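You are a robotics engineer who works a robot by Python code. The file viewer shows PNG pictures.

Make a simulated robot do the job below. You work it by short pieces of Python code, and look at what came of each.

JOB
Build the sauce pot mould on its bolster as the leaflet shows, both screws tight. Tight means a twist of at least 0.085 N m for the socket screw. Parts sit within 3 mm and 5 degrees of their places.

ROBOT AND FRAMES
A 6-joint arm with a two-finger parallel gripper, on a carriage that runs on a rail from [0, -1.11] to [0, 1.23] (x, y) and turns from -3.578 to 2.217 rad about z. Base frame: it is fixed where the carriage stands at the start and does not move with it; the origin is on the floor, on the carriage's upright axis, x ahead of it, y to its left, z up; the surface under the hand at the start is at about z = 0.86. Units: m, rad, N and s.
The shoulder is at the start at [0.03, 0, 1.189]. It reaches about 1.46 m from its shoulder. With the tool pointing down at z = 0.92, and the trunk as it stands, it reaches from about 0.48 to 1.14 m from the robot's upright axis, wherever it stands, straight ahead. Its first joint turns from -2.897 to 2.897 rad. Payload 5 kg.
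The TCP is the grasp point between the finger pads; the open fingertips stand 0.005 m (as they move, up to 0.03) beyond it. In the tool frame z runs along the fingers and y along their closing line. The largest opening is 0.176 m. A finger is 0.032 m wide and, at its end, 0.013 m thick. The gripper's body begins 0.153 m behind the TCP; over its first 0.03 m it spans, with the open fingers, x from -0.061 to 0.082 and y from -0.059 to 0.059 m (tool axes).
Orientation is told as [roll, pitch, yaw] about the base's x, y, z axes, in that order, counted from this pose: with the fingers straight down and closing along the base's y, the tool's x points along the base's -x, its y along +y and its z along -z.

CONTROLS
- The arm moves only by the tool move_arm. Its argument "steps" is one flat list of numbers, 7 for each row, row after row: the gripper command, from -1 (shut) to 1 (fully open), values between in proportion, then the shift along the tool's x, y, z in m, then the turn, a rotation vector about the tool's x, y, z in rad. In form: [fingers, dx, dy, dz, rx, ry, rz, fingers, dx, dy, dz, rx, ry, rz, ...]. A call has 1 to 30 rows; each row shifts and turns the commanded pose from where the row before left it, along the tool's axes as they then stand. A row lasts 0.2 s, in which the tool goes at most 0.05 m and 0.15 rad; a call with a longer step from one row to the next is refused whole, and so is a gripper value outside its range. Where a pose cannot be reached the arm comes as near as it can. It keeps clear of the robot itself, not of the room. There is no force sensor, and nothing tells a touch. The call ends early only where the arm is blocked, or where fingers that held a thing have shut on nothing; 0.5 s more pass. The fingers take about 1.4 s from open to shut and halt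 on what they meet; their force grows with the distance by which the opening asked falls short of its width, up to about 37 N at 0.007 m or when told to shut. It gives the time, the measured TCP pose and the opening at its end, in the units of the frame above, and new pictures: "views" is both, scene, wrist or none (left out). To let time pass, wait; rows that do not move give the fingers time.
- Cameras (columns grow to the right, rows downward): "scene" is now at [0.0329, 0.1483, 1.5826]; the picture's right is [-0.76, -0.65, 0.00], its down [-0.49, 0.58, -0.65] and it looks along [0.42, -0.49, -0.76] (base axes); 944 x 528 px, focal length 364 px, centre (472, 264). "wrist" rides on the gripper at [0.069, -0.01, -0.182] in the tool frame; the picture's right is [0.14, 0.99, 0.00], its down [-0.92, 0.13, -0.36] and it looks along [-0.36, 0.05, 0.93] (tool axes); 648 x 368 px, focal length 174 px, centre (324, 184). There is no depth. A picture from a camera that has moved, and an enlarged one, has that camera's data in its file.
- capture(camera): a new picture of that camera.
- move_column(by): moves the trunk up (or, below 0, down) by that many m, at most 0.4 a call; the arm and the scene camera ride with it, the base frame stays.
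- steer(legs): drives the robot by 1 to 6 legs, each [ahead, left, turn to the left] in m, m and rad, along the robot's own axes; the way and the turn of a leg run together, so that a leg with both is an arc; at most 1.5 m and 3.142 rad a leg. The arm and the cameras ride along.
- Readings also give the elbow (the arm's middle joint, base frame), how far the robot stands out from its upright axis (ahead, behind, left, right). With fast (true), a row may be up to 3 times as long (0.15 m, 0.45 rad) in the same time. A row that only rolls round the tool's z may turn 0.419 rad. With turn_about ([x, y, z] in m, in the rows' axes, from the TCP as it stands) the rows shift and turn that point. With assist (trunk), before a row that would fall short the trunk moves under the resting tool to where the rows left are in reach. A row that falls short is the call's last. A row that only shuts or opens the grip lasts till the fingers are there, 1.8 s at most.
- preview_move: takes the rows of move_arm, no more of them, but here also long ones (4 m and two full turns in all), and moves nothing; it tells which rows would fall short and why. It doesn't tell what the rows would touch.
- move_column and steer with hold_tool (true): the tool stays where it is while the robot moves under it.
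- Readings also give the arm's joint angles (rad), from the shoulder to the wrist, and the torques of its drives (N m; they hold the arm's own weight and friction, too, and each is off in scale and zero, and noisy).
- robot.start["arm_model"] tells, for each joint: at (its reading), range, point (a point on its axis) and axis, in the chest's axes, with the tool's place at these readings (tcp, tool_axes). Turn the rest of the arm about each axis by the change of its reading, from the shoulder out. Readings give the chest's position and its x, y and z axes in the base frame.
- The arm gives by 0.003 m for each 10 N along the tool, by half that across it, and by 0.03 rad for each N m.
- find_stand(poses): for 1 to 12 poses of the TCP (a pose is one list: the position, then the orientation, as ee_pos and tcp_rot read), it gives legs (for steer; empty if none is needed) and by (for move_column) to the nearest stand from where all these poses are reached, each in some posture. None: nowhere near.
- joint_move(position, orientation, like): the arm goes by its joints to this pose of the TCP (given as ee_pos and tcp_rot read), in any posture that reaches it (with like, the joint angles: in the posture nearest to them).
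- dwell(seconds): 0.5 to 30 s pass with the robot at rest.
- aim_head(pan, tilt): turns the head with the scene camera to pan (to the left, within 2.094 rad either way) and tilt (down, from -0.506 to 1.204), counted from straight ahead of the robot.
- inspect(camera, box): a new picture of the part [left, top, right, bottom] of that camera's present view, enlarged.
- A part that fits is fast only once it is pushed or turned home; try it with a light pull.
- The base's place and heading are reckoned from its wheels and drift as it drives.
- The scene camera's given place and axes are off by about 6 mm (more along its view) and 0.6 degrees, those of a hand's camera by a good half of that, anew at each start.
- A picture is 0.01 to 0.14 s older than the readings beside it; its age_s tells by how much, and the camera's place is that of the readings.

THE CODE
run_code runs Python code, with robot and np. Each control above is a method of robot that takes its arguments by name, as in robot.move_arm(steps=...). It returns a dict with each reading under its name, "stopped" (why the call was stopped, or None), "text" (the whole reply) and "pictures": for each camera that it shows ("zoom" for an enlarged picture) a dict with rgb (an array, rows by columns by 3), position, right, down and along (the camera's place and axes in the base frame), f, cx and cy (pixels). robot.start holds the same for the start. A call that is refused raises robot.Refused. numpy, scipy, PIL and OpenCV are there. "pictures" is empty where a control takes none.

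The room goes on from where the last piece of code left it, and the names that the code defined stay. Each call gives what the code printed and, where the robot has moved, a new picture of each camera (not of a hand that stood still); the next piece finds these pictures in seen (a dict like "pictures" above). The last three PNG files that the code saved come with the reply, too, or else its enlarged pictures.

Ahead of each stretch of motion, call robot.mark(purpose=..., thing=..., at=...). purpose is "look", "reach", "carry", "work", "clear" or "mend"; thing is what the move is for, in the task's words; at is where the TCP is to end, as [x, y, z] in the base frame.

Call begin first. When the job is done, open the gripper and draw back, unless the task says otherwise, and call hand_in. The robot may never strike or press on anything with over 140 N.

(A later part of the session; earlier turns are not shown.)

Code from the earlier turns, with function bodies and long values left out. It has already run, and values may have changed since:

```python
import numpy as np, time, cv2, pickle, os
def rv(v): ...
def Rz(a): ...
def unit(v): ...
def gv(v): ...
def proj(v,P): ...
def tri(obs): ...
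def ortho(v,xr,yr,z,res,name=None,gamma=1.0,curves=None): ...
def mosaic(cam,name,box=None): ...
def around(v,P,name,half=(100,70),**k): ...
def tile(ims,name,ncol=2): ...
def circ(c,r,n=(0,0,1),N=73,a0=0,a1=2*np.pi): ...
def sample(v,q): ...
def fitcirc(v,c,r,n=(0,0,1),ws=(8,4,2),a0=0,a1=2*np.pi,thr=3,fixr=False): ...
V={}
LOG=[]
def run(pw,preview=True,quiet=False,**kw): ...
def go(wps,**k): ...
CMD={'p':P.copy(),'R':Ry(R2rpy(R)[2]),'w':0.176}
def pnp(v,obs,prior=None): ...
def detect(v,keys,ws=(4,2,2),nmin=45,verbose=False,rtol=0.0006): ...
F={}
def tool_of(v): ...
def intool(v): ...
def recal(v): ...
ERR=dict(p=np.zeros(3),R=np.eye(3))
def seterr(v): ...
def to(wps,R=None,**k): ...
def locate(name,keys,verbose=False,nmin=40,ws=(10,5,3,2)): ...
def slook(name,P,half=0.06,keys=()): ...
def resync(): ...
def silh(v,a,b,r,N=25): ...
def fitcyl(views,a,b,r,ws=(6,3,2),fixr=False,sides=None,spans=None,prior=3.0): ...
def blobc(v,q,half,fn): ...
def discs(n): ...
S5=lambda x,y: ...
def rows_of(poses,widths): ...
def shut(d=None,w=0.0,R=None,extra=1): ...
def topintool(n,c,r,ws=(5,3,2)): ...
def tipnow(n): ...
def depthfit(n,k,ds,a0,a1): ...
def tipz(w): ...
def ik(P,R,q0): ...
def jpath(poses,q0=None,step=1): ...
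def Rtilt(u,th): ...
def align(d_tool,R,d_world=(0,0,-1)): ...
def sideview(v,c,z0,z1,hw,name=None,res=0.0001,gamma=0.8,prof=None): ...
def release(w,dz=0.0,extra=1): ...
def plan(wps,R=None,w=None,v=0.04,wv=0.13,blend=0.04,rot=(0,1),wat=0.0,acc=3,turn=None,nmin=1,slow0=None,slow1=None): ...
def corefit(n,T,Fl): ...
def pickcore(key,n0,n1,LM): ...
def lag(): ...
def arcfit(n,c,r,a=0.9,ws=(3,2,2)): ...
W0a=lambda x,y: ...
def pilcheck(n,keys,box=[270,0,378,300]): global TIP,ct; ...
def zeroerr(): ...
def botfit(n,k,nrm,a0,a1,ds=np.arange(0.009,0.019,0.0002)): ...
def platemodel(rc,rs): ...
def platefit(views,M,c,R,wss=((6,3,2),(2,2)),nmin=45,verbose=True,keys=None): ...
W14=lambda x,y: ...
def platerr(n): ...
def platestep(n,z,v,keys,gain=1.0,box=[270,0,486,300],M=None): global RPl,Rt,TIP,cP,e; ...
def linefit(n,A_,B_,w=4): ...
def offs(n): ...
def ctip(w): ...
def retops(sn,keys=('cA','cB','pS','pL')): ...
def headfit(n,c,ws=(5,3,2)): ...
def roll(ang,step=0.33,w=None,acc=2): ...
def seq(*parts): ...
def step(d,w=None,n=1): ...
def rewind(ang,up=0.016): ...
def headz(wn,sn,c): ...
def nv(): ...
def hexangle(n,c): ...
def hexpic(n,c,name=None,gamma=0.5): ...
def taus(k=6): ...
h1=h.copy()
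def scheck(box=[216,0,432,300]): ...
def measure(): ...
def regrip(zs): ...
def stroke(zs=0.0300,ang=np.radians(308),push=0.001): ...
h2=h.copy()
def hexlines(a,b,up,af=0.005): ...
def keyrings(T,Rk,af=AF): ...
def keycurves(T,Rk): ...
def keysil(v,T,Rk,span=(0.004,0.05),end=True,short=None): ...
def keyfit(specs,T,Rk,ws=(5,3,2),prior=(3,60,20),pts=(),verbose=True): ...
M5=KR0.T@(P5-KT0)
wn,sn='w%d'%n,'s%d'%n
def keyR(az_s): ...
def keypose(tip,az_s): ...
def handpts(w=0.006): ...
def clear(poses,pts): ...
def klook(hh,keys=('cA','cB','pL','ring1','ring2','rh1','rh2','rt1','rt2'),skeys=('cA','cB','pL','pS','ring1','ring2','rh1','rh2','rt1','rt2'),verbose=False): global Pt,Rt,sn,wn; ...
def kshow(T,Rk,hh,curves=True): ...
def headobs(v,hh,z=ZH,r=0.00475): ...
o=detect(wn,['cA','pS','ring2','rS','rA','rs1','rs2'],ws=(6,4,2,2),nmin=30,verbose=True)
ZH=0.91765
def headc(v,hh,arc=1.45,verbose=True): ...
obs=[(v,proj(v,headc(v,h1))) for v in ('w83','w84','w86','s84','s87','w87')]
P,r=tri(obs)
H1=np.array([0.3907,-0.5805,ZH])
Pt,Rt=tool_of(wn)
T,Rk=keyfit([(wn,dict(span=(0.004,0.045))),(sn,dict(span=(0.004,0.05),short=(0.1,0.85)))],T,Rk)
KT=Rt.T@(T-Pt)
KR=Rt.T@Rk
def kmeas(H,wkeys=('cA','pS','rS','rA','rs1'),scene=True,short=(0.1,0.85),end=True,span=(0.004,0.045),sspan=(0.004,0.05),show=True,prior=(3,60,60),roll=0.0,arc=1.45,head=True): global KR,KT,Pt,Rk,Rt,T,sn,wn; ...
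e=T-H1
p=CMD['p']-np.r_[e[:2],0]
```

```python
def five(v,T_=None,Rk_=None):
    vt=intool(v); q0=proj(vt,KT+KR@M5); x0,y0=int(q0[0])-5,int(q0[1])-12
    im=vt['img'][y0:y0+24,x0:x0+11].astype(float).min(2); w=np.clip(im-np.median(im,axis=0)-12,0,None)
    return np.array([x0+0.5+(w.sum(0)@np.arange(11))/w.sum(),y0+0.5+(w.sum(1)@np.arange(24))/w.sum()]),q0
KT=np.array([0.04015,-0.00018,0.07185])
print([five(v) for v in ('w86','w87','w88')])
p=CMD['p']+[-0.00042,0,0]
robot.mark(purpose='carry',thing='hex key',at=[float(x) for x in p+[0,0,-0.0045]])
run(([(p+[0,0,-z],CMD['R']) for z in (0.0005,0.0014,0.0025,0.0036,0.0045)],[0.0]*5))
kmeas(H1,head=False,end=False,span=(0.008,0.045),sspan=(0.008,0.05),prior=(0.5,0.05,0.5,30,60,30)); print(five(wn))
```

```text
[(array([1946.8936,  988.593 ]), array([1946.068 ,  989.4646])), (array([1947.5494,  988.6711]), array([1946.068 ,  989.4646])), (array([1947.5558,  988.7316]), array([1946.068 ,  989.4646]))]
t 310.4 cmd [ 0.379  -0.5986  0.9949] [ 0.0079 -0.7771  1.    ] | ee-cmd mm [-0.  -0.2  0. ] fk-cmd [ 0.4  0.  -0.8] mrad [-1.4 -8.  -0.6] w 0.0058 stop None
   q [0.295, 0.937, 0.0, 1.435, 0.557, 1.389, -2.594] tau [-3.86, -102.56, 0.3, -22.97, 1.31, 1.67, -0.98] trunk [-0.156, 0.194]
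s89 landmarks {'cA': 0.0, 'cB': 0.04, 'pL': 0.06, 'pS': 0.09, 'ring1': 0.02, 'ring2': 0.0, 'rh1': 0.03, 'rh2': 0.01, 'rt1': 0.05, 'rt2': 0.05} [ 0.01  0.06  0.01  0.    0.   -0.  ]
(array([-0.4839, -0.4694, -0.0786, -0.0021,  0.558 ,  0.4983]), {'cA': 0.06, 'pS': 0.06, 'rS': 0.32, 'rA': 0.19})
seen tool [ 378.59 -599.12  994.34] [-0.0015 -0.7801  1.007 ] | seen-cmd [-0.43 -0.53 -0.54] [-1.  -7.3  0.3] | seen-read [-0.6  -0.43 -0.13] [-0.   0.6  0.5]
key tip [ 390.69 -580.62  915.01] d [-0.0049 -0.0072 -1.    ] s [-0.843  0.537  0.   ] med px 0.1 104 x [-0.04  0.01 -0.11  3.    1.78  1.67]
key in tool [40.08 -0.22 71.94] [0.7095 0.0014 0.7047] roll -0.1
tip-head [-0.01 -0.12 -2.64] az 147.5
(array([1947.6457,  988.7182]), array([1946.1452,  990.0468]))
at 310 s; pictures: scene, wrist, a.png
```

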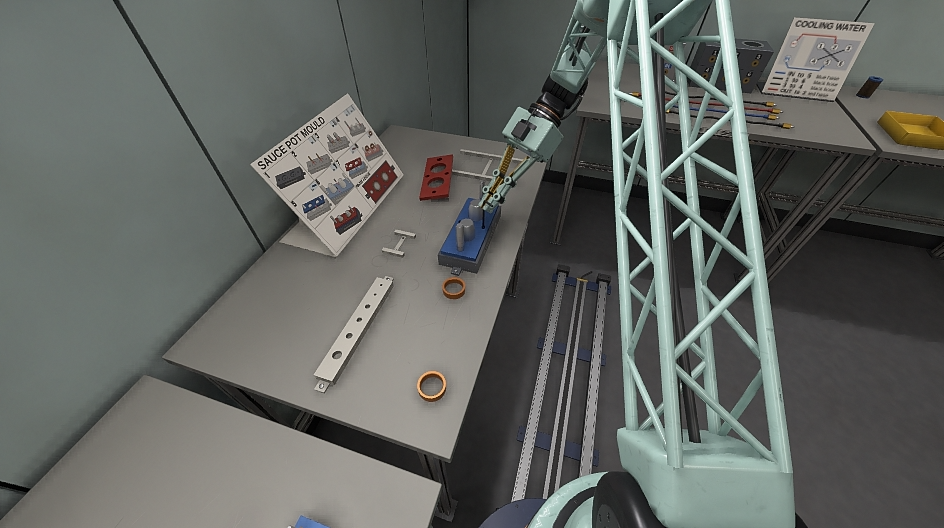

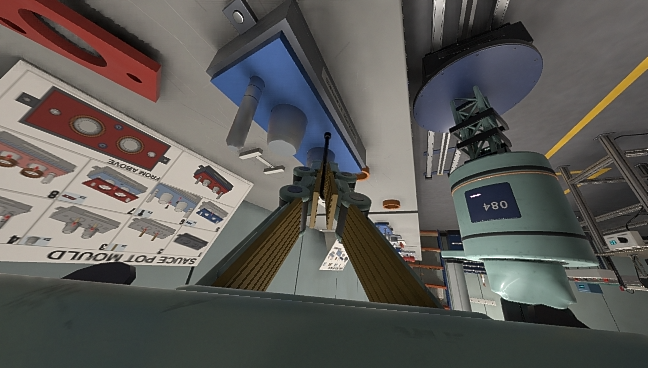

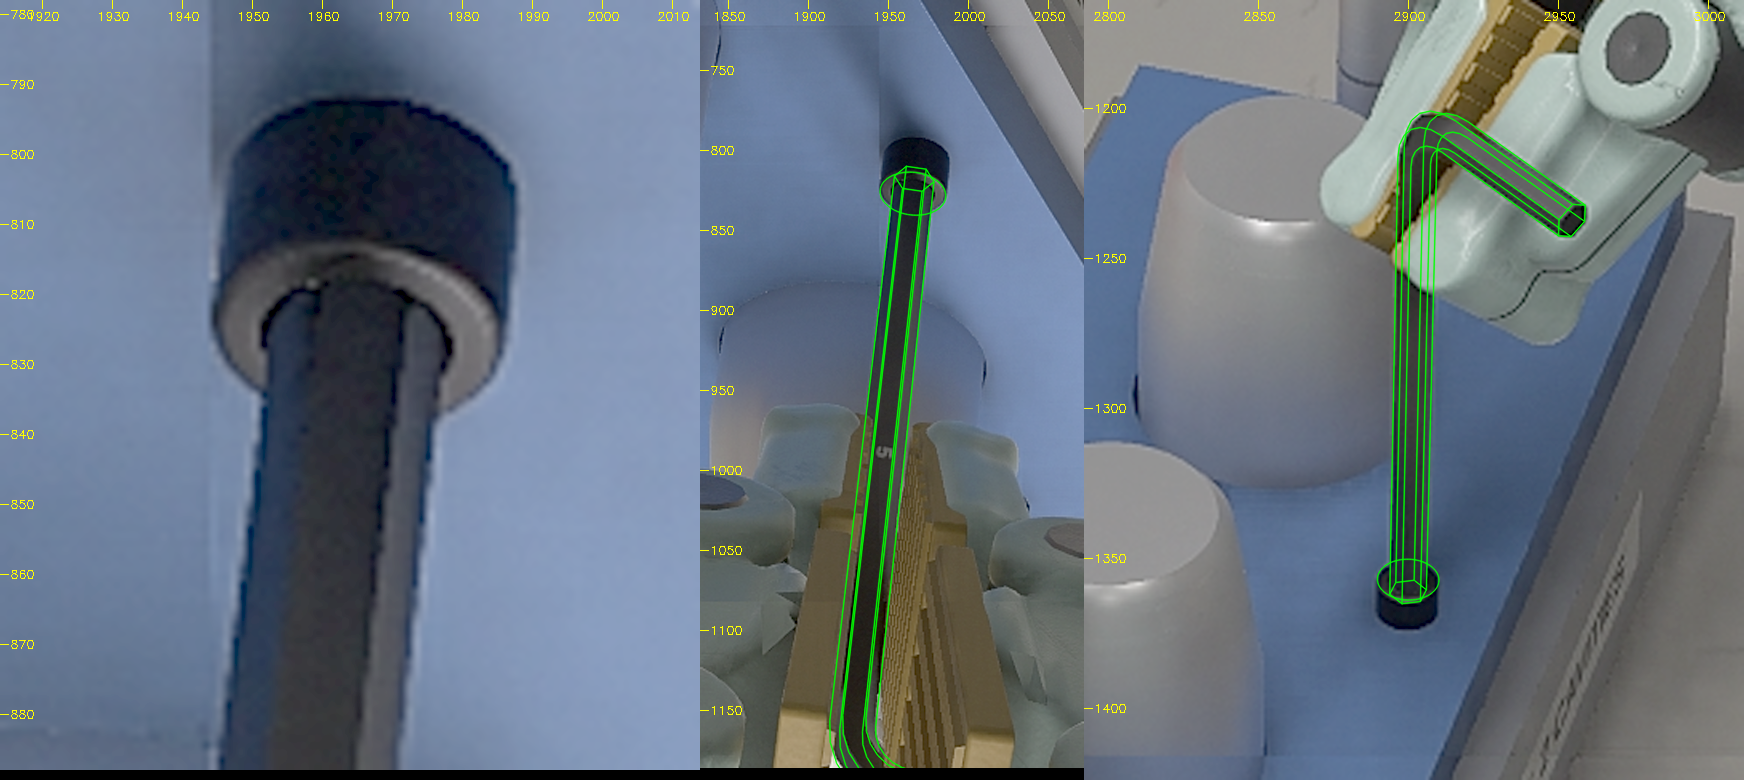

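```python
def cone(H,deg,dz=0.0,stepdeg=4.0,dxy=(0,0),pre=1):
    P=CMD['p']+ERR['p']; R=ERR['R']@CMD['R']; n=1
    while True:
        k=np.arange(n); sp=np.minimum(1,np.minimum(k+0.6,n-k-0.4)/2)
        if sp.sum()*stepdeg>=abs(deg): break
        n+=1
    fr=np.r_[np.zeros(pre),np.cumsum(sp)/sp.sum()]; poses=[]
    for f in fr:
        Q=Rz(np.radians(deg)*f); poses.append((H+Q@(P-H)-ERR['p']+[dxy[0],dxy[1],dz],ERR['R'].T@Q@R))
    return poses,[0.0]*len(poses)
KT=np.array([0.04015,-0.00018,0.07185])
pw=cone(H1,-24,dz=-0.0009); jpath(pw[0],step=4)
robot.mark(purpose='work',thing='socket screw',at=[float(x) for x in pw[0][-1][0]])
run(pw)
kmeas(H1,head=False,end=False,span=(0.008,0.045),sspan=(0.008,0.05),prior=(0.8,0.05,0.8,30,100,30),short=None,show=False); print(five(wn)); kshow(T,Rk,H1)
```

```text
[ 0.379 -0.599  0.994] [ 0.29  0.94  0.    1.43  0.55  1.39 -2.59]
[ 0.375 -0.596  0.994] [ 0.33  0.89  0.    1.56  0.67  1.26 -2.53]
[ 0.373 -0.592  0.994] [ 0.36  0.84  0.    1.69  0.8   1.13 -2.5 ]
t 312.5 cmd [ 0.3725 -0.5921  0.994 ] [ 0.0053 -0.7746  0.5829] | ee-cmd mm [-0.1  0.7  0.1] fk-cmd [ 0.1 -0.5 -1.6] mrad [ 1.3 -4.5  2.7] w 0.0058 stop None
   q [0.36, 0.841, 0.0, 1.688, 0.801, 1.129, -2.51] tau [-4.31, -95.08, 0.47, -20.23, 1.11, 1.5, -0.95] trunk [-0.156, 0.194]
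s90 landmarks {'cA': 0.03, 'cB': 0.08, 'pL': 0.02, 'pS': 0.01, 'ring1': 0.06, 'ring2': 0.04, 'rh1': 0.06, 'rh2': 0.06, 'rt1': 0.08, 'rt2': 0.04} [ 0.02 -0.01 -0.03  0.01  0.01  0.  ]
(array([ 0.4753, -0.8425, -0.3752, -0.0545,  0.29  ,  0.1315]), {'cA': 0.05, 'rS': 0.13, 'rA': 0.08, 'rs1': 0.04})
seen tool [ 372.95 -592.83  992.84] [ 0.0025 -0.7787  0.5876] | seen-cmd [ 0.45 -0.77 -1.14] [ 0.6 -4.6  2.7] | seen-read [ 0.44 -0.83 -0.42] [-0.1  0.3  0.1]
key tip [ 390.76 -580.69  913.5 ] d [-0.0086  0.0044 -1.    ] s [-0.555  0.832  0.008] med px 0.11 85 x [ 0.22  0.    0.34 -5.35 -0.91 -5.32]
key in tool [40.39  0.04 71.61] [0.7057 0.0067 0.7085] roll -0.1
tip-head [ 0.06 -0.19 -4.15] az 123.7
(array([1947.6744,  988.9969]), array([1946.5296,  988.4121]))
at 313 s; pictures: scene, wrist, a.png
```

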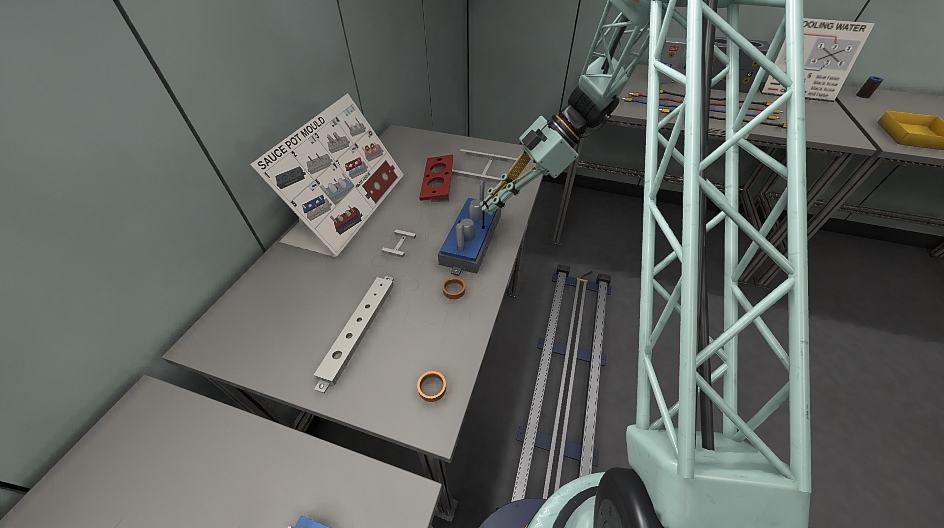

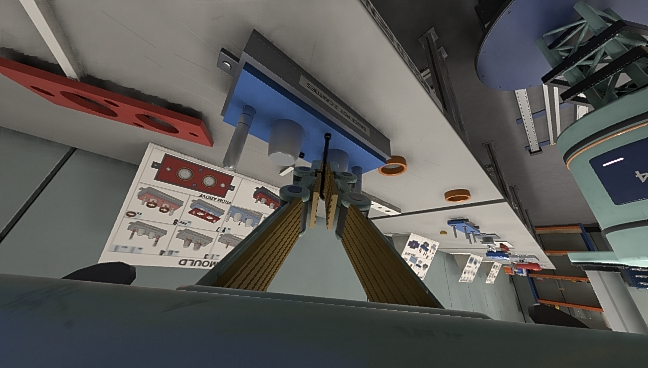

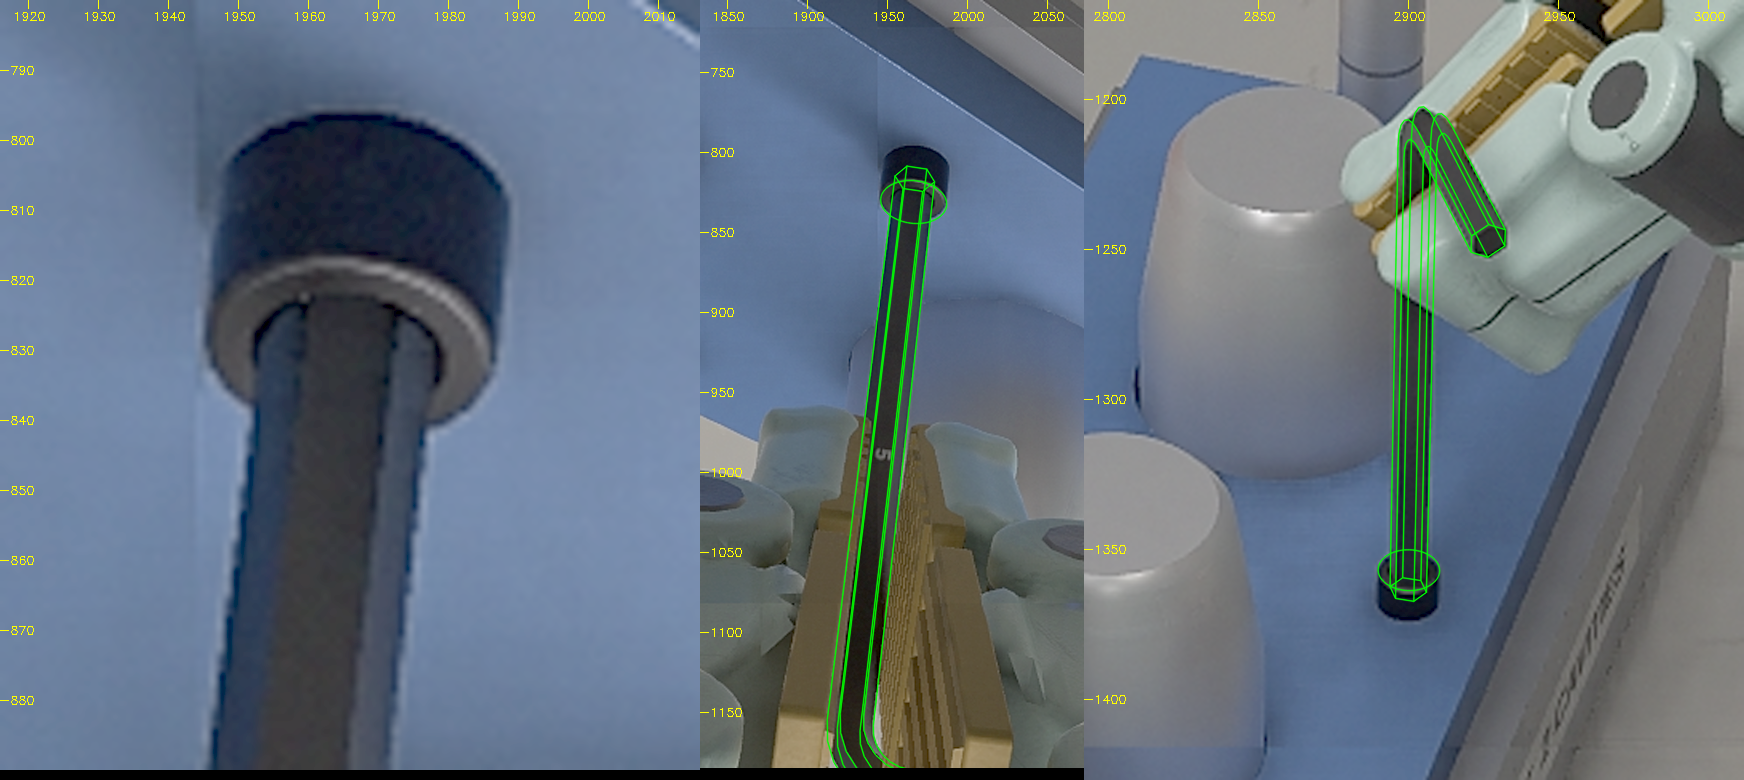

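```python
def stretch(im,hi=70,g=0.8): return (255*np.clip(im/float(hi),0,1)**g).astype(np.uint8)
ims=[stretch(around(v,H1,None,half=(26,20),s=10,ticks=False),60) for v in ('w88','w89','w90')]+[stretch(around(v,H1,None,half=(13,10),s=20,ticks=False),70) for v in ('s88','s89','s90')]
tile(ims,'a.png',3)
```

```text
at 313 s; pictures: a.png
```

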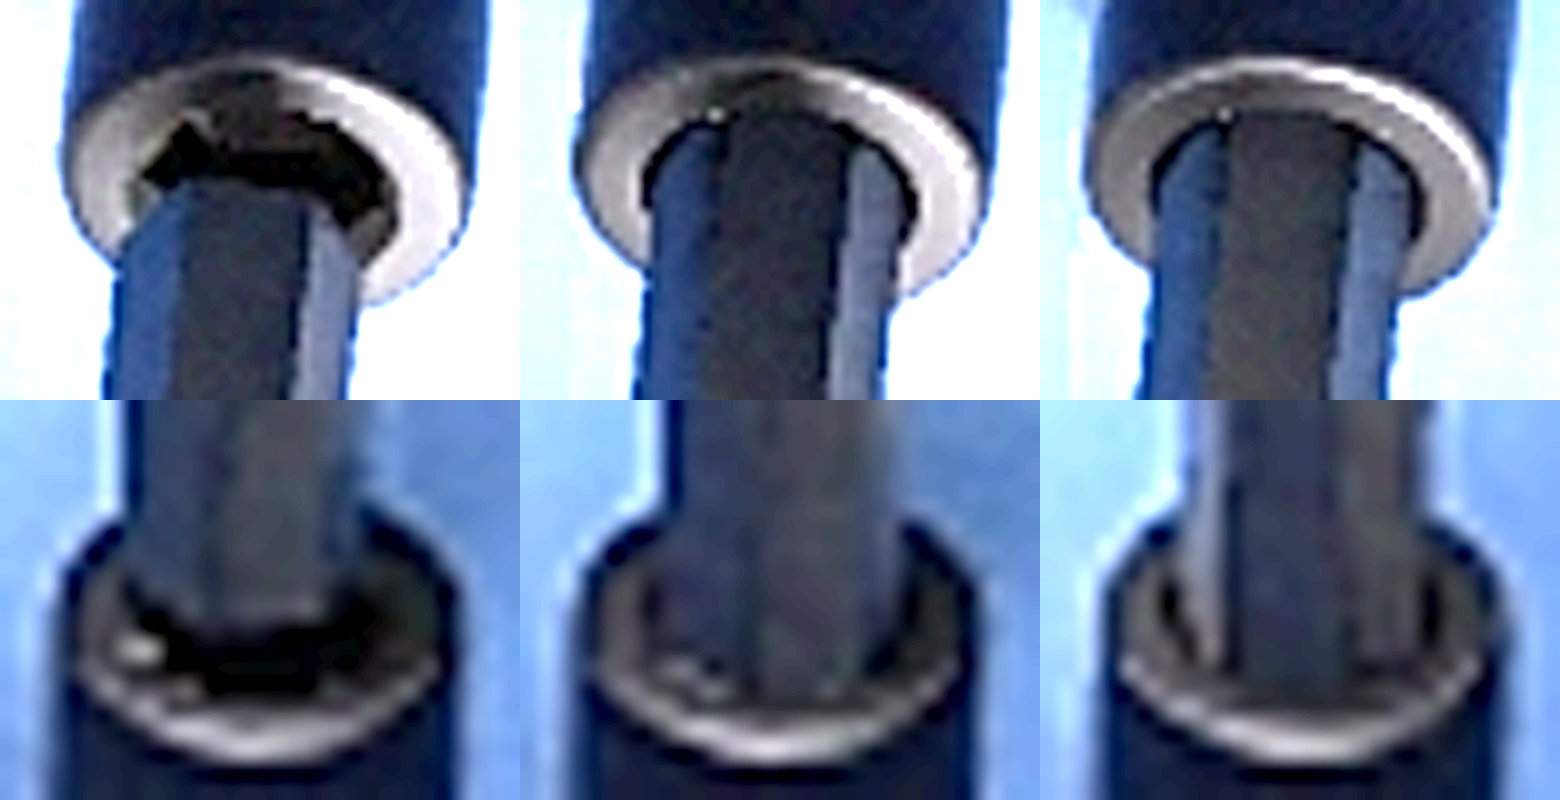

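```python
KT=np.array([0.04015,-0.00018,0.07185])
pw=cone(H1,-24,pre=0); jpath(pw[0],step=3)
robot.mark(purpose='work',thing='socket screw',at=[float(x) for x in pw[0][-1][0]])
run(pw)
kmeas(H1,wkeys=('cA','cB','pS','pL','ring1','rS','rA','rs1'),head=False,end=False,span=(0.008,0.045),sspan=(0.008,0.05),prior=(0.8,0.05,0.8,30,100,30),short=None,show=False); print(five(wn)); kshow(T,Rk,H1)
```

```text
[ 0.372 -0.592  0.994] [ 0.36  0.83  0.    1.7   0.81  1.11 -2.5 ]
[ 0.37  -0.588  0.994] [ 0.38  0.79  0.    1.82  0.96  0.99 -2.5 ]
[ 0.369 -0.584  0.994] [ 0.39  0.75  0.    1.94  1.14  0.88 -2.53]
t 314.6 cmd [ 0.369  -0.5838  0.994 ] [ 0.0027 -0.7742  0.1659] | ee-cmd mm [-0.6  1.6  0.4] fk-cmd [-0.3  0.4 -2.1] mrad [-3.2 -3.8 -1. ] w 0.0058 stop None
   q [0.387, 0.745, 0.0, 1.957, 1.168, 0.867, -2.552] tau [-3.67, -84.64, 0.77, -19.79, 0.14, 1.33, -0.7] trunk [-0.156, 0.194]
s91 landmarks {'cA': 0.1, 'cB': 0.02, 'pL': 0.04, 'pS': 0.05, 'ring1': 0.04, 'ring2': 0.04, 'rh1': 0.02, 'rh2': 0.08, 'rt1': 0.06, 'rt2': 0.07} [ 0.01 -0.01  0.03 -0.03 -0.01 -0.02]
(array([-0.491 , -1.2246, -0.3849,  1.0112, -0.7065,  0.0684]), {'pS': 0.07, 'pL': 0.08, 'ring1': 0.12, 'rA': 0.06, 'rs1': 0.07})
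seen tool [ 368.12 -583.93  992.93] [-0.0012 -0.7784  0.1677] | seen-cmd [-0.9  -0.16 -1.04] [-2.1 -4.6 -1. ] | seen-read [-0.44 -1.13 -0.23] [ 1.  -0.7  0.1]
key tip [ 390.79 -580.54  913.58] d [ 0.0053  0.0008 -1.    ] s [-0.258  0.966 -0.001] med px 0.1 84 x [ -0.17  -0.    -1.05 -10.19 -94.98   6.45]
key in tool [39.41 -0.35 72.59] [0.6983 0.0007 0.7158] roll 5.4
tip-head [ 0.09 -0.04 -4.07] az 104.9
(array([1945.7224,  989.5617]), array([1944.3241,  990.193 ]))
at 315 s; pictures: scene, wrist, a.png
```

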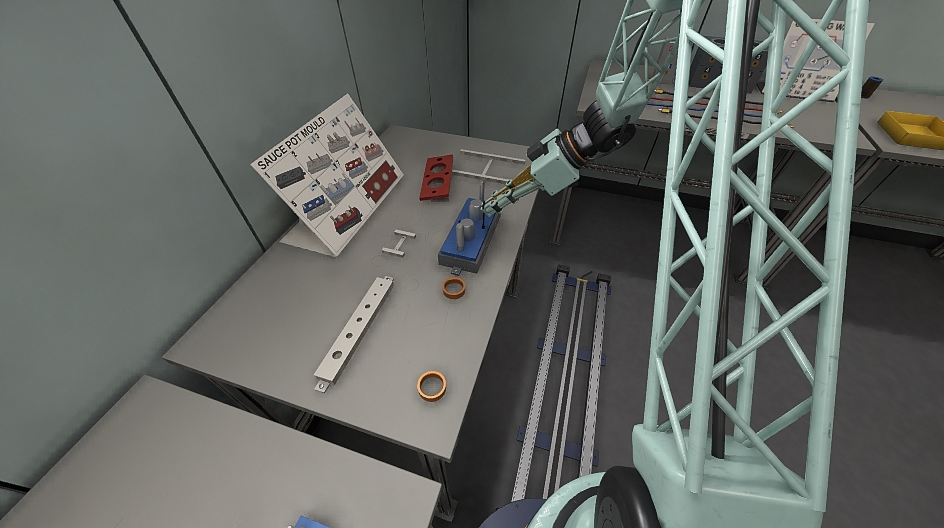

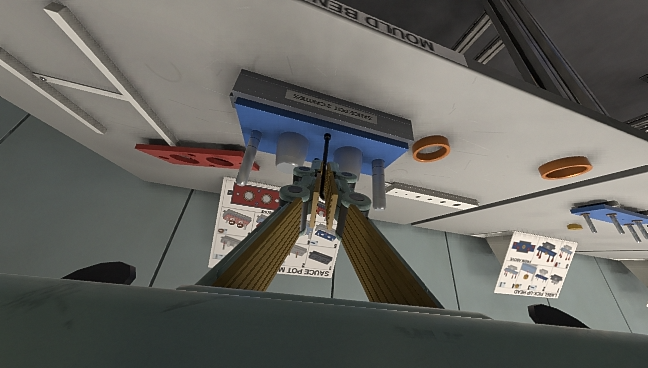

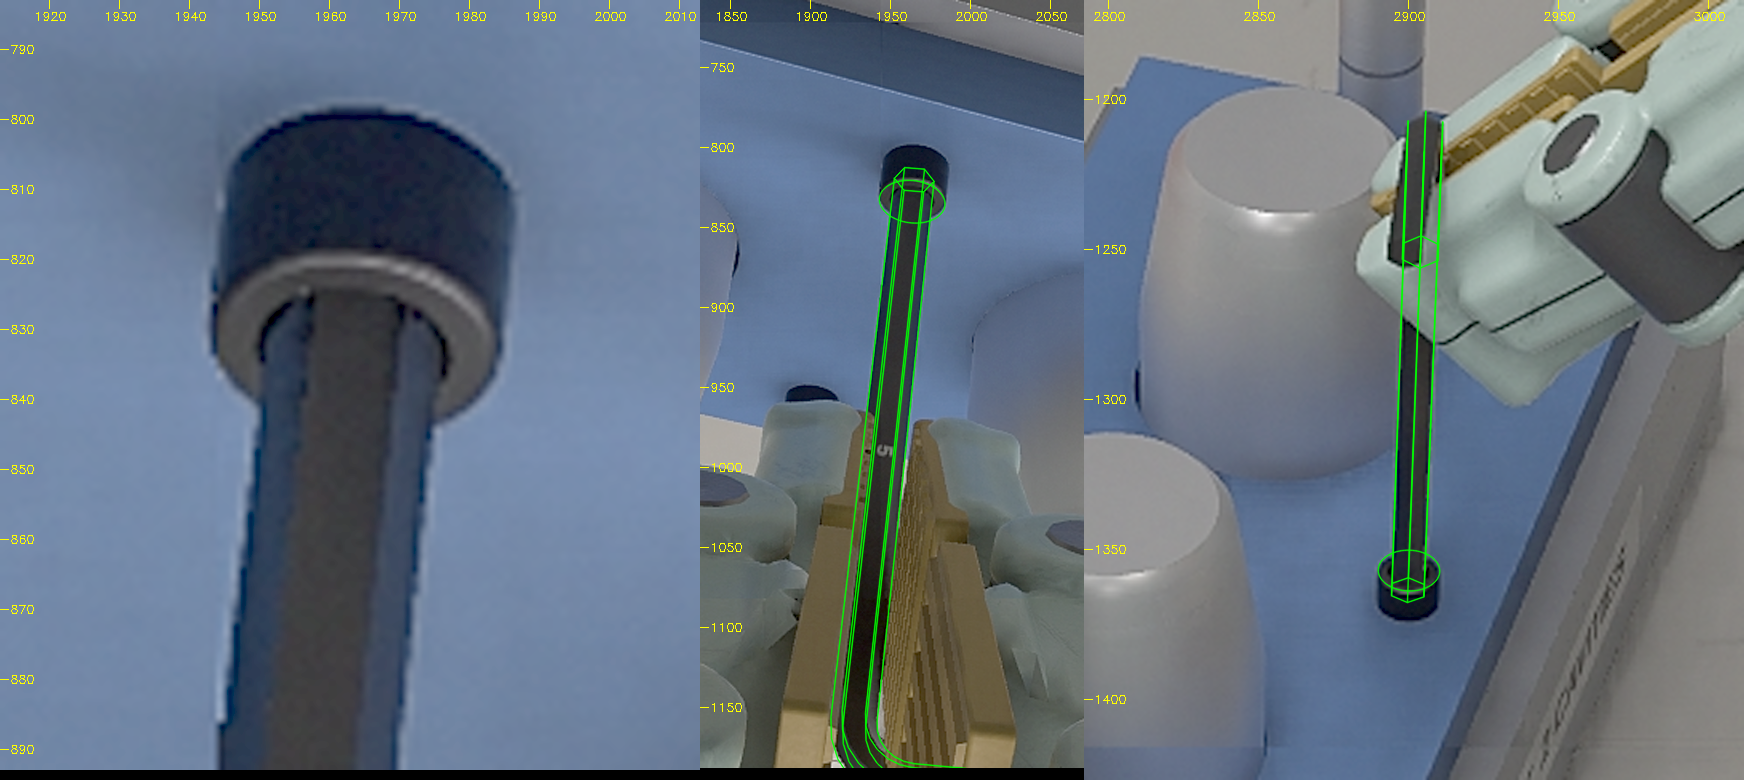

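```python
KR0t=np.array([[0,1,0],[0.7089,0.0034,0.7053],[0.7053,0,-0.7089]]).T; u_,s_,vt_=np.linalg.svd(KR0t); KR0t=u_@vt_
KT0t=np.array([0.04015,-0.00018,0.07185])
T,Rk=keyfit([(wn,dict(span=(0.008,0.045),end=False)),(sn,dict(span=(0.01,0.045),short=(0.3,0.9),end=False))],Pt+Rt@KT0t,Rt@KR0t,prior=(0.8,0.05,0.8,30,100,30),ws=(3,2,2))
KT=Rt.T@(T-Pt); KR=Rt.T@Rk; print('key in tool',np.round(KT*1e3,2),KR[:,1],'roll',round(np.degrees(np.arctan2(KR[:,0]@unit([1,0,-1]),KR[1,0])),1))
for v in ('s84','s87','s88','s89','s90','s91'):
    d=unit(np.r_[(V[v]['p']-H1)[:2],0]); a0=np.arctan2(d[1],d[0]); zz=np.arange(-0.0015,0.00101,0.00005); prof=[]
    for z in zz: prof.append(sample(v,proj(v,circ(H1+[0,0,z],0.0046,a0=a0-0.9,a1=a0+0.9,N=25)))[:,0].mean())
    prof=np.array(prof); hi=prof.max(); lo=prof[:5].mean(); k=prof.argmax()
    print(v,'half edge',round(np.interp((hi+lo)/2,prof[:k+1],zz[:k+1])*1e3,3),round(hi),round(lo))
ims=[stretch(around(v,H1,None,half=(26,40),s=6,ticks=False),60) for v in ('w87','w89','w90','w91')]+[stretch(around(v,H1,None,half=(13,18),s=12,ticks=False),70) for v in ('s87','s89','s90','s91')]
tile(ims,'a.png',4)
_=taus(3)
```

```text
key tip [ 390.76 -580.54  913.57] d [ 0.0042  0.0008 -1.    ] s [-0.196  0.981 -0.   ] med px 0.15 104 x [ -0.17   0.    -1.02 -13.83 -29.99   0.96]
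key in tool [39.43 -0.35 72.57] [0.6991 0.001  0.7151] roll 1.7
s84 half edge -0.673 39 2
s87 half edge -0.585 31 2
s88 half edge -0.717 30 2
s89 half edge -0.737 31 2
s90 half edge -0.796 31 2
s91 half edge -0.813 33 2
[[ -3.15  -86.2     1.02  -17.98    0.41    1.1    -0.86    5.8    -2.548]
 [ -2.95  -85.33    0.96  -18.02    0.29    1.22   -0.98    5.8    -2.546]
 [ -3.03  -85.58    0.82  -17.98    0.34    1.22   -0.94    5.8    -2.546]]
mean [ -3.0433 -85.7033   0.9333 -17.9933   0.3467   1.18    -0.9267   5.8     -2.5467] twist 0.030333333333333323 +- 0.035276684147527874
at 316 s; pictures: scene, wrist, a.png
```

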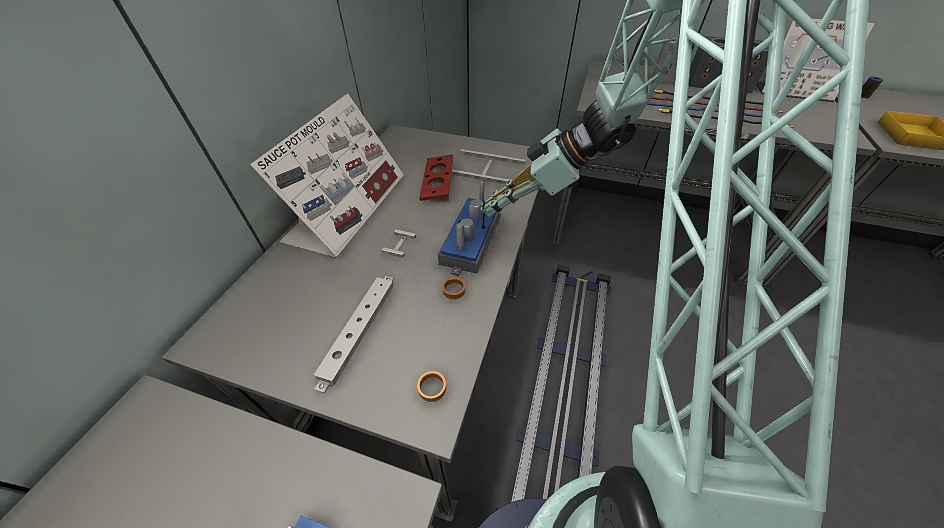

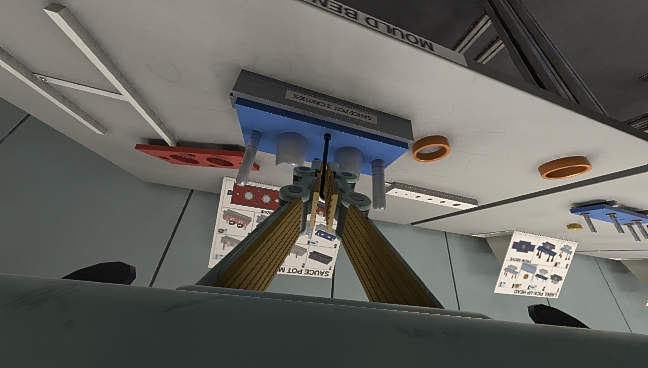

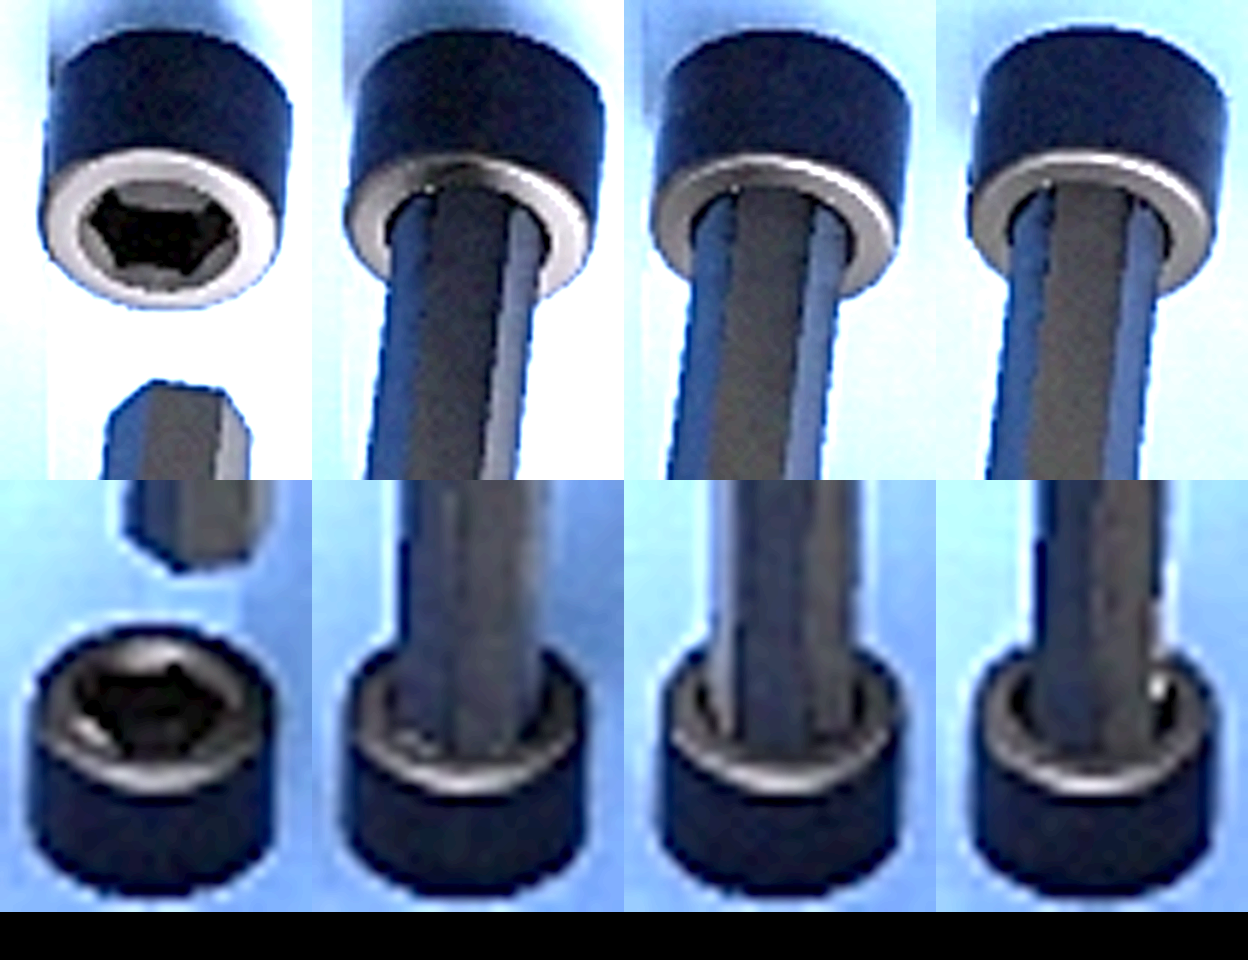

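```python
pw=cone(H1,-18,pre=0); jpath(pw[0],step=3)
robot.mark(purpose='work',thing='socket screw',at=[float(x) for x in pw[0][-1][0]])
run(pw)
WK=('cA','cB','pS','pL','ring1','ring2','rS','rA','rs1')
kmeas(H1,wkeys=WK,head=False,end=False,span=(0.008,0.045),sspan=(0.01,0.045),prior=(0.8,0.05,0.8,30,5,30),short=None,show=False); print(five(wn)); kshow(T,Rk,H1)
```

```text
[ 0.369 -0.583  0.994] [ 0.39  0.74  0.    1.96  1.18  0.86 -2.54]
[ 0.369 -0.58   0.994] [ 0.38  0.71  0.    2.06  1.38  0.77 -2.6 ]
[ 0.369 -0.577  0.994] [ 0.36  0.68  0.    2.14  1.56  0.72 -2.67]
t 317.7 cmd [ 0.3691 -0.5766  0.994 ] [ 0.0007 -0.7735 -0.1469] | ee-cmd mm [-0.8 -0.7 -1.4] fk-cmd [-0.4 -1.6 -0.4] mrad [ 1.3 -8.3  7.4] w 0.0058 stop None
   q [0.37, 0.689, 0.0, 2.129, 1.552, 0.731, -2.669] tau [-4.5, -80.1, 0.58, -15.04, 0.13, 1.59, -1.19] trunk [-0.156, 0.194]
s92 landmarks {'cA': 0.03, 'cB': 0.02, 'pL': 0.05, 'pS': 0.04, 'ring1': 0.02, 'ring2': 0.03, 'rh1': 0.01, 'rh2': 0.03, 'rt1': 0.07, 'rt2': 0.08} [ 0.01 -0.05 -0.03 -0.01  0.02 -0.  ]
(array([-0.465 ,  0.2107, -0.3415,  1.9058, -0.5807,  0.759 ]), {'cB': 0.33, 'pS': 0.2, 'pL': 0.14, 'rS': 0.08, 'rA': 0.07, 'rs1': 0.24})
seen tool [ 368.09 -577.29  992.8 ] [ 0.0075 -0.7819 -0.1443] | seen-cmd [-0.98 -0.66 -1.18] [ 3.6 -9.1  7.3] | seen-read [-0.41  0.49 -0.27] [ 1.9 -0.6  0.8]
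key tip [ 390.76 -580.56  913.52] d [ 0.0068  0.0024 -1.    ] s [0.109 0.994 0.003] med px 0.09 83 x [-0.17 -0.    0.26  1.57 -0.15  2.98]
key in tool [39.61 -0.52 72.39] [ 0.7001 -0.0021  0.714 ] roll 1.7
tip-head [ 0.06 -0.06 -4.13] az 83.8
(array([1946.8815,  989.7331]), array([1945.0837,  989.8609]))
at 318 s; pictures: scene, wrist, a.png
```

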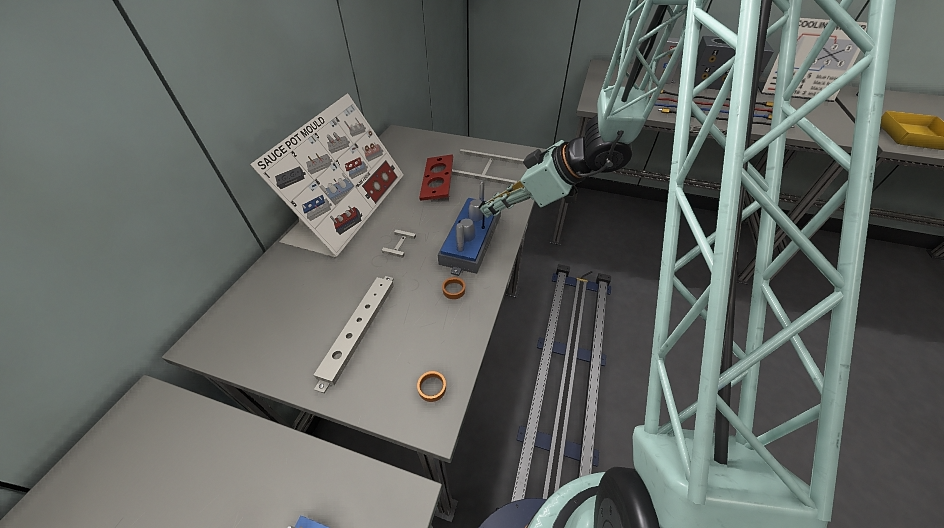

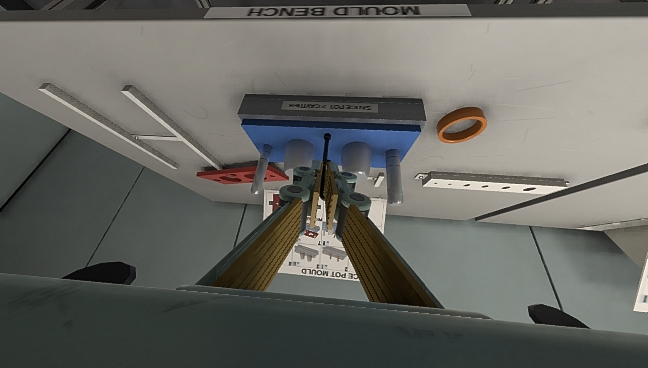

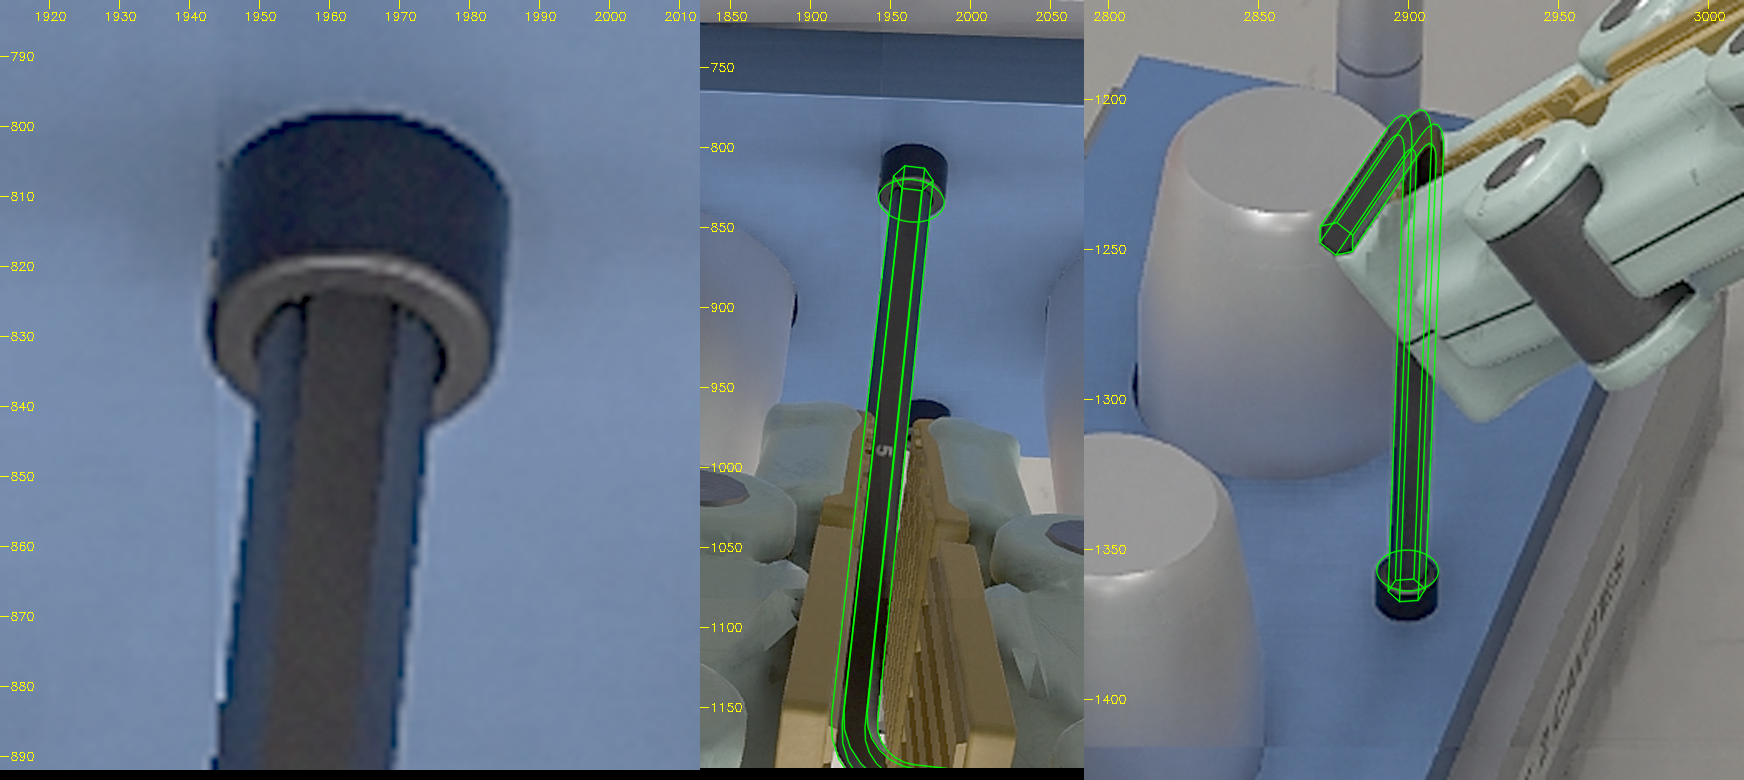

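```python
def rimz(v,H,zc,r,ch,span=0.9,rng=0.0012):
    d=unit(np.r_[(V[v]['p']-H)[:2],0]); a0=np.arctan2(d[1],d[0]); zz=zc+np.arange(-rng,rng+1e-5,0.00004)
    prof=np.array([sample(v,proj(v,circ(H+[0,0,z],r,a0=a0-span,a1=a0+span,N=41)))[:,ch].mean() for z in zz]); return zz,prof
def headedges(v,H):
    zz,prof=rimz(v,H,-0.0003,0.0046,0); hi=prof.max(); lo=prof[:5].mean(); k=prof.argmax(); a=np.interp((hi+lo)/2,prof[:k+1],zz[:k+1])
    zz,prof=rimz(v,H,-0.006,0.0048,2,rng=0.002); m=(prof[:6].mean()+prof[-6:].mean())/2; k=np.where(prof<m)[0][0]; b=np.interp(m,prof[[k,k-1]],zz[[k,k-1]])
    return round(a*1e3,3),round(b*1e3,3)
SK=['cA','cB','pL','pS','ring1','ring2','rh1','rh2','rt1','rt2']
import io,contextlib
for v in ('s70','s83','s84','s87','s88','s89','s90','s91','s92'):
    try:
        with contextlib.redirect_stdout(io.StringIO()): recal(V[v]); locate(v,SK)
        cA_=fitcirc(v,F['cA'][0],F['cA'][1],ws=(3,2,2))[0]-F['cA'][0]; cB_=fitcirc(v,F['cB'][0],F['cB'][1],ws=(3,2,2))[0]-F['cB'][0]
        print(v,headedges(v,H1),np.round(cA_*1e3,2),np.round(cB_*1e3,2))
    except Exception as ex: print(v,ex)
for v in ('w84','w85','w86','w87','w88','w89','w90','w91','w92'): 
    a,b=headedges(v,H1); print(v,a,b,round(a-b,3))
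for l in LOG[-40:]: print(l['t'],l['joint torques'],l['width'],l['joint angles'][6])
```

```text
s70 (np.float64(-0.626), np.float64(-6.23)) [-1.02 -0.54  0.  ] [ 0.05 -0.    0.  ]
s83 (np.float64(-0.668), np.float64(-6.216)) [0.   0.03 0.  ] [-0.02 -0.    0.  ]
s84 (np.float64(-0.676), np.float64(-6.222)) [ 0.04 -0.    0.  ] [0.01 0.01 0.  ]
s87 (np.float64(-0.711), np.float64(-6.226)) [-0.02 -0.06  0.  ] [ 0.01 -0.    0.  ]
s88 (np.float64(-0.718), np.float64(-6.213)) [0.01 0.   0.  ] [-0.02 -0.01  0.  ]
s89 (np.float64(-0.738), np.float64(-6.201)) [-0.  0.  0.] [-0.02  0.02  0.  ]
s90 (np.float64(-0.797), np.float64(-6.29)) [-0.01  0.01  0.  ] [0.02 0.03 0.  ]
s91 (np.float64(-0.815), np.float64(-6.284)) [0.04 0.03 0.  ] [0.01 0.   0.  ]
s92 (np.float64(-0.841), np.float64(-6.294)) [0.   0.02 0.  ] [0.01 0.01 0.  ]
w84 -0.399 -6.367 5.968
w85 -0.395 -6.342 5.947
w86 -0.39 -6.332 5.942
w87 -0.236 -6.273 6.037
w88 -0.32 -6.335 6.015
w89 -0.336 -6.347 6.011
w90 -0.373 -6.26 5.887
w91 -0.582 -6.409 5.827
w92 -0.648 -6.408 5.76
229.4 [-4.64, -110.36, 1.1, -27.08, -0.62, 0.15, -0.96] 0.0155 0.815
230.6 [-4.05, -110.56, 0.59, -27.09, -0.6, 0.03, -1.0] 0.0095 0.815
236.9 [-4.24, -91.89, 0.9, -22.73, -0.71, 0.09, -0.89] 0.0095 -2.539
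237.7 [-4.33, -92.11, 1.04, -23.08, -0.73, 0.11, -0.64] 0.0095 -2.555
239.0 [-4.11, -91.97, 0.68, -23.1, -0.57, 0.16, -0.99] 0.0095 -2.56
240.2 [-5.92, -87.6, 0.41, -24.26, 0.36, -1.18, -0.99] 0.0095 -2.557
244.8 [-6.16, -90.14, 0.75, -23.16, -0.1, -0.31, -1.14] 0.0095 2.831
245.9 [-4.13, -92.77, 0.86, -22.35, -0.51, -0.04, -1.04] 0.0146 2.824
250.7 [-3.75, -91.65, 1.11, -23.13, -0.44, 0.15, -0.93] 0.0139 -2.56
251.8 [-3.75, -92.15, 0.81, -22.79, -0.67, 0.16, -0.96] 0.0146 -2.557
252.7 [-6.54, -93.1, 0.8, -24.99, 0.35, -0.61, -1.11] 0.0094 -2.552
257.4 [-4.75, -91.97, 0.51, -22.57, 0.69, -0.06, -1.43] 0.0084 2.84
258.3 [-3.55, -91.98, 0.57, -22.38, -0.44, 0.0, -1.0] 0.0135 2.817
263.1 [-4.71, -90.32, 0.8, -23.59, -0.64, 0.09, -0.94] 0.0135 -2.555
264.5 [-4.1, -93.14, 0.89, -22.9, -0.7, 0.15, -0.92] 0.0135 -2.552
265.4 [-6.89, -95.23, 0.73, -23.9, 0.63, -0.12, -1.0] 0.0098 -2.546
270.0 [-6.74, -95.21, 0.95, -24.97, 0.47, -0.16, -1.04] 0.0098 2.827
271.1 [-3.96, -91.4, 0.61, -22.36, -0.61, 0.01, -0.93] 0.0144 2.829
275.8 [-3.78, -90.91, 0.22, -22.87, -0.38, -0.02, -1.04] 0.0144 -2.555
277.0 [-4.41, -92.48, 0.64, -22.45, -0.63, 0.24, -0.92] 0.0144 -2.55
277.9 [-5.62, -93.38, 0.94, -23.84, -0.3, -0.31, -0.93] 0.0096 -2.548
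282.6 [-8.16, -91.9, 0.26, -23.65, -0.09, -0.29, -0.67] 0.0084 2.827
283.5 [-3.76, -91.43, 0.48, -22.89, -0.52, 0.13, -1.01] 0.0135 2.82
288.4 [-3.44, -89.84, 0.81, -22.82, -0.68, -0.14, -0.79] 0.0135 -2.552
289.7 [-3.97, -93.3, 0.36, -23.08, -0.6, -0.01, -0.98] 0.0135 -2.552
290.7 [-6.54, -92.77, 1.02, -23.49, 0.12, -0.48, -0.86] 0.0083 -2.548
294.8 [-7.17, -88.08, 0.91, -20.45, 1.26, 0.62, -1.24] 0.0083 0.602
295.8 [-3.85, -92.27, 0.37, -22.75, -0.41, 0.07, -1.09] 0.0135 0.59
298.7 [-4.61, -115.83, 1.0, -25.54, 1.02, 1.77, -1.0] 0.0135 0.482
300.1 [-4.21, -116.45, 1.04, -25.17, 0.77, 1.8, -0.9] 0.0135 0.471
301.3 [-4.4, -115.5, 0.85, -25.05, 1.03, 1.84, -0.98] 0.0058 0.471
307.8 [-3.8, -100.1, 1.02, -22.98, 1.0, 1.84, -0.93] 0.0058 -2.581
309.1 [-3.85, -103.53, 1.12, -23.24, 1.13, 1.69, -0.95] 0.0058 -2.59
310.4 [-3.86, -102.56, 0.3, -22.97, 1.31, 1.67, -0.98] 0.0058 -2.594
312.5 [-4.31, -95.08, 0.47, -20.23, 1.11, 1.5, -0.95] 0.0058 -2.51
314.6 [-3.67, -84.64, 0.77, -19.79, 0.14, 1.33, -0.7] 0.0058 -2.552
315.1 [-3.15, -86.2, 1.02, -17.98, 0.41, 1.1, -0.86] 0.0058 -2.548
315.6 [-2.95, -85.33, 0.96, -18.02, 0.29, 1.22, -0.98] 0.0058 -2.546
316.1 [-3.03, -85.58, 0.82, -17.98, 0.34, 1.22, -0.94] 0.0058 -2.546
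317.7 [-4.5, -80.1, 0.58, -15.04, 0.13, 1.59, -1.19] 0.0058 -2.669
at 318 s; pictures: none, as the robot has not moved
```

```python
pw=cone(H1,-24,pre=0,dxy=(0.0004,0.0001)); jpath(pw[0],step=3)
robot.mark(purpose='work',thing='socket screw',at=[float(x) for x in pw[0][-1][0]])
run(pw)
kmeas(H1,wkeys=WK,head=False,end=False,span=(0.008,0.045),sspan=(0.01,0.035),prior=(0.8,0.05,0.8,30,5,30),short=None,show=False); print(five(wn),headedges(sn,H1),headedges(wn,H1)); kshow(T,Rk,H1)
```

```text
[ 0.37  -0.576  0.994] [ 0.36  0.68  0.    2.15  1.59  0.71 -2.68]
[ 0.371 -0.572  0.994] [ 0.33  0.65  0.    2.24  1.91  0.66 -2.81]
[ 0.372 -0.568  0.994] [ 0.27  0.63  0.    2.32  2.25  0.65 -2.94]
t 319.8 cmd [ 0.3727 -0.5676  0.994 ] [-0.0035 -0.7762 -0.5628] | ee-cmd mm [-1.1  0.4 -0.7] fk-cmd [-1.1 -0.5 -1.7] mrad [ 0.7 -6.1  4.4] w 0.0056 stop None
   q [0.269, 0.637, 0.0, 2.33, 2.278, 0.658, -2.951] tau [-4.65, -74.31, 0.4, -13.48, -0.67, 1.81, -0.73] trunk [-0.156, 0.194]
s93 landmarks {'cB': 0.02, 'pL': 0.08, 'pS': 0.05, 'ring1': 0.01, 'ring2': 0.01, 'rh1': 0.01, 'rh2': 0.05, 'rt1': 0.07, 'rt2': 0.08} [ 0.02 -0.03 -0.02 -0.04  0.02  0.02]
(array([-0.0151,  0.3268, -0.125 ,  0.1368, -0.1593, -0.0397]), {'cB': 0.19, 'pS': 0.08, 'pL': 0.11})
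seen tool [ 371.61 -567.3   992.69] [ 0.0013 -0.7808 -0.5609] | seen-cmd [-1.12  0.31 -1.29] [ 0.4 -5.7  5.3] | seen-read [-0.01  0.33 -0.11] [ 0.1 -0.2 -0. ]
key tip [ 390.72 -580.42  913.38] d [-0.0026 -0.0053 -1.    ] s [ 0.504  0.864 -0.006] med px 0.33 82 x [-0.53 -0.   -0.34  4.73 -1.91  4.53]
key in tool [39.36 -1.04 72.64] [ 0.7034 -0.0067  0.7108] roll 1.8
tip-head [ 0.02  0.08 -4.27] az 59.8
(array([1942.7604,  990.5049]), array([1943.3958,  991.0767])) (np.float64(-0.829), np.float64(-6.298)) (np.float64(-0.685), np.float64(-6.373))
at 320 s; pictures: scene, wrist, a.png
```

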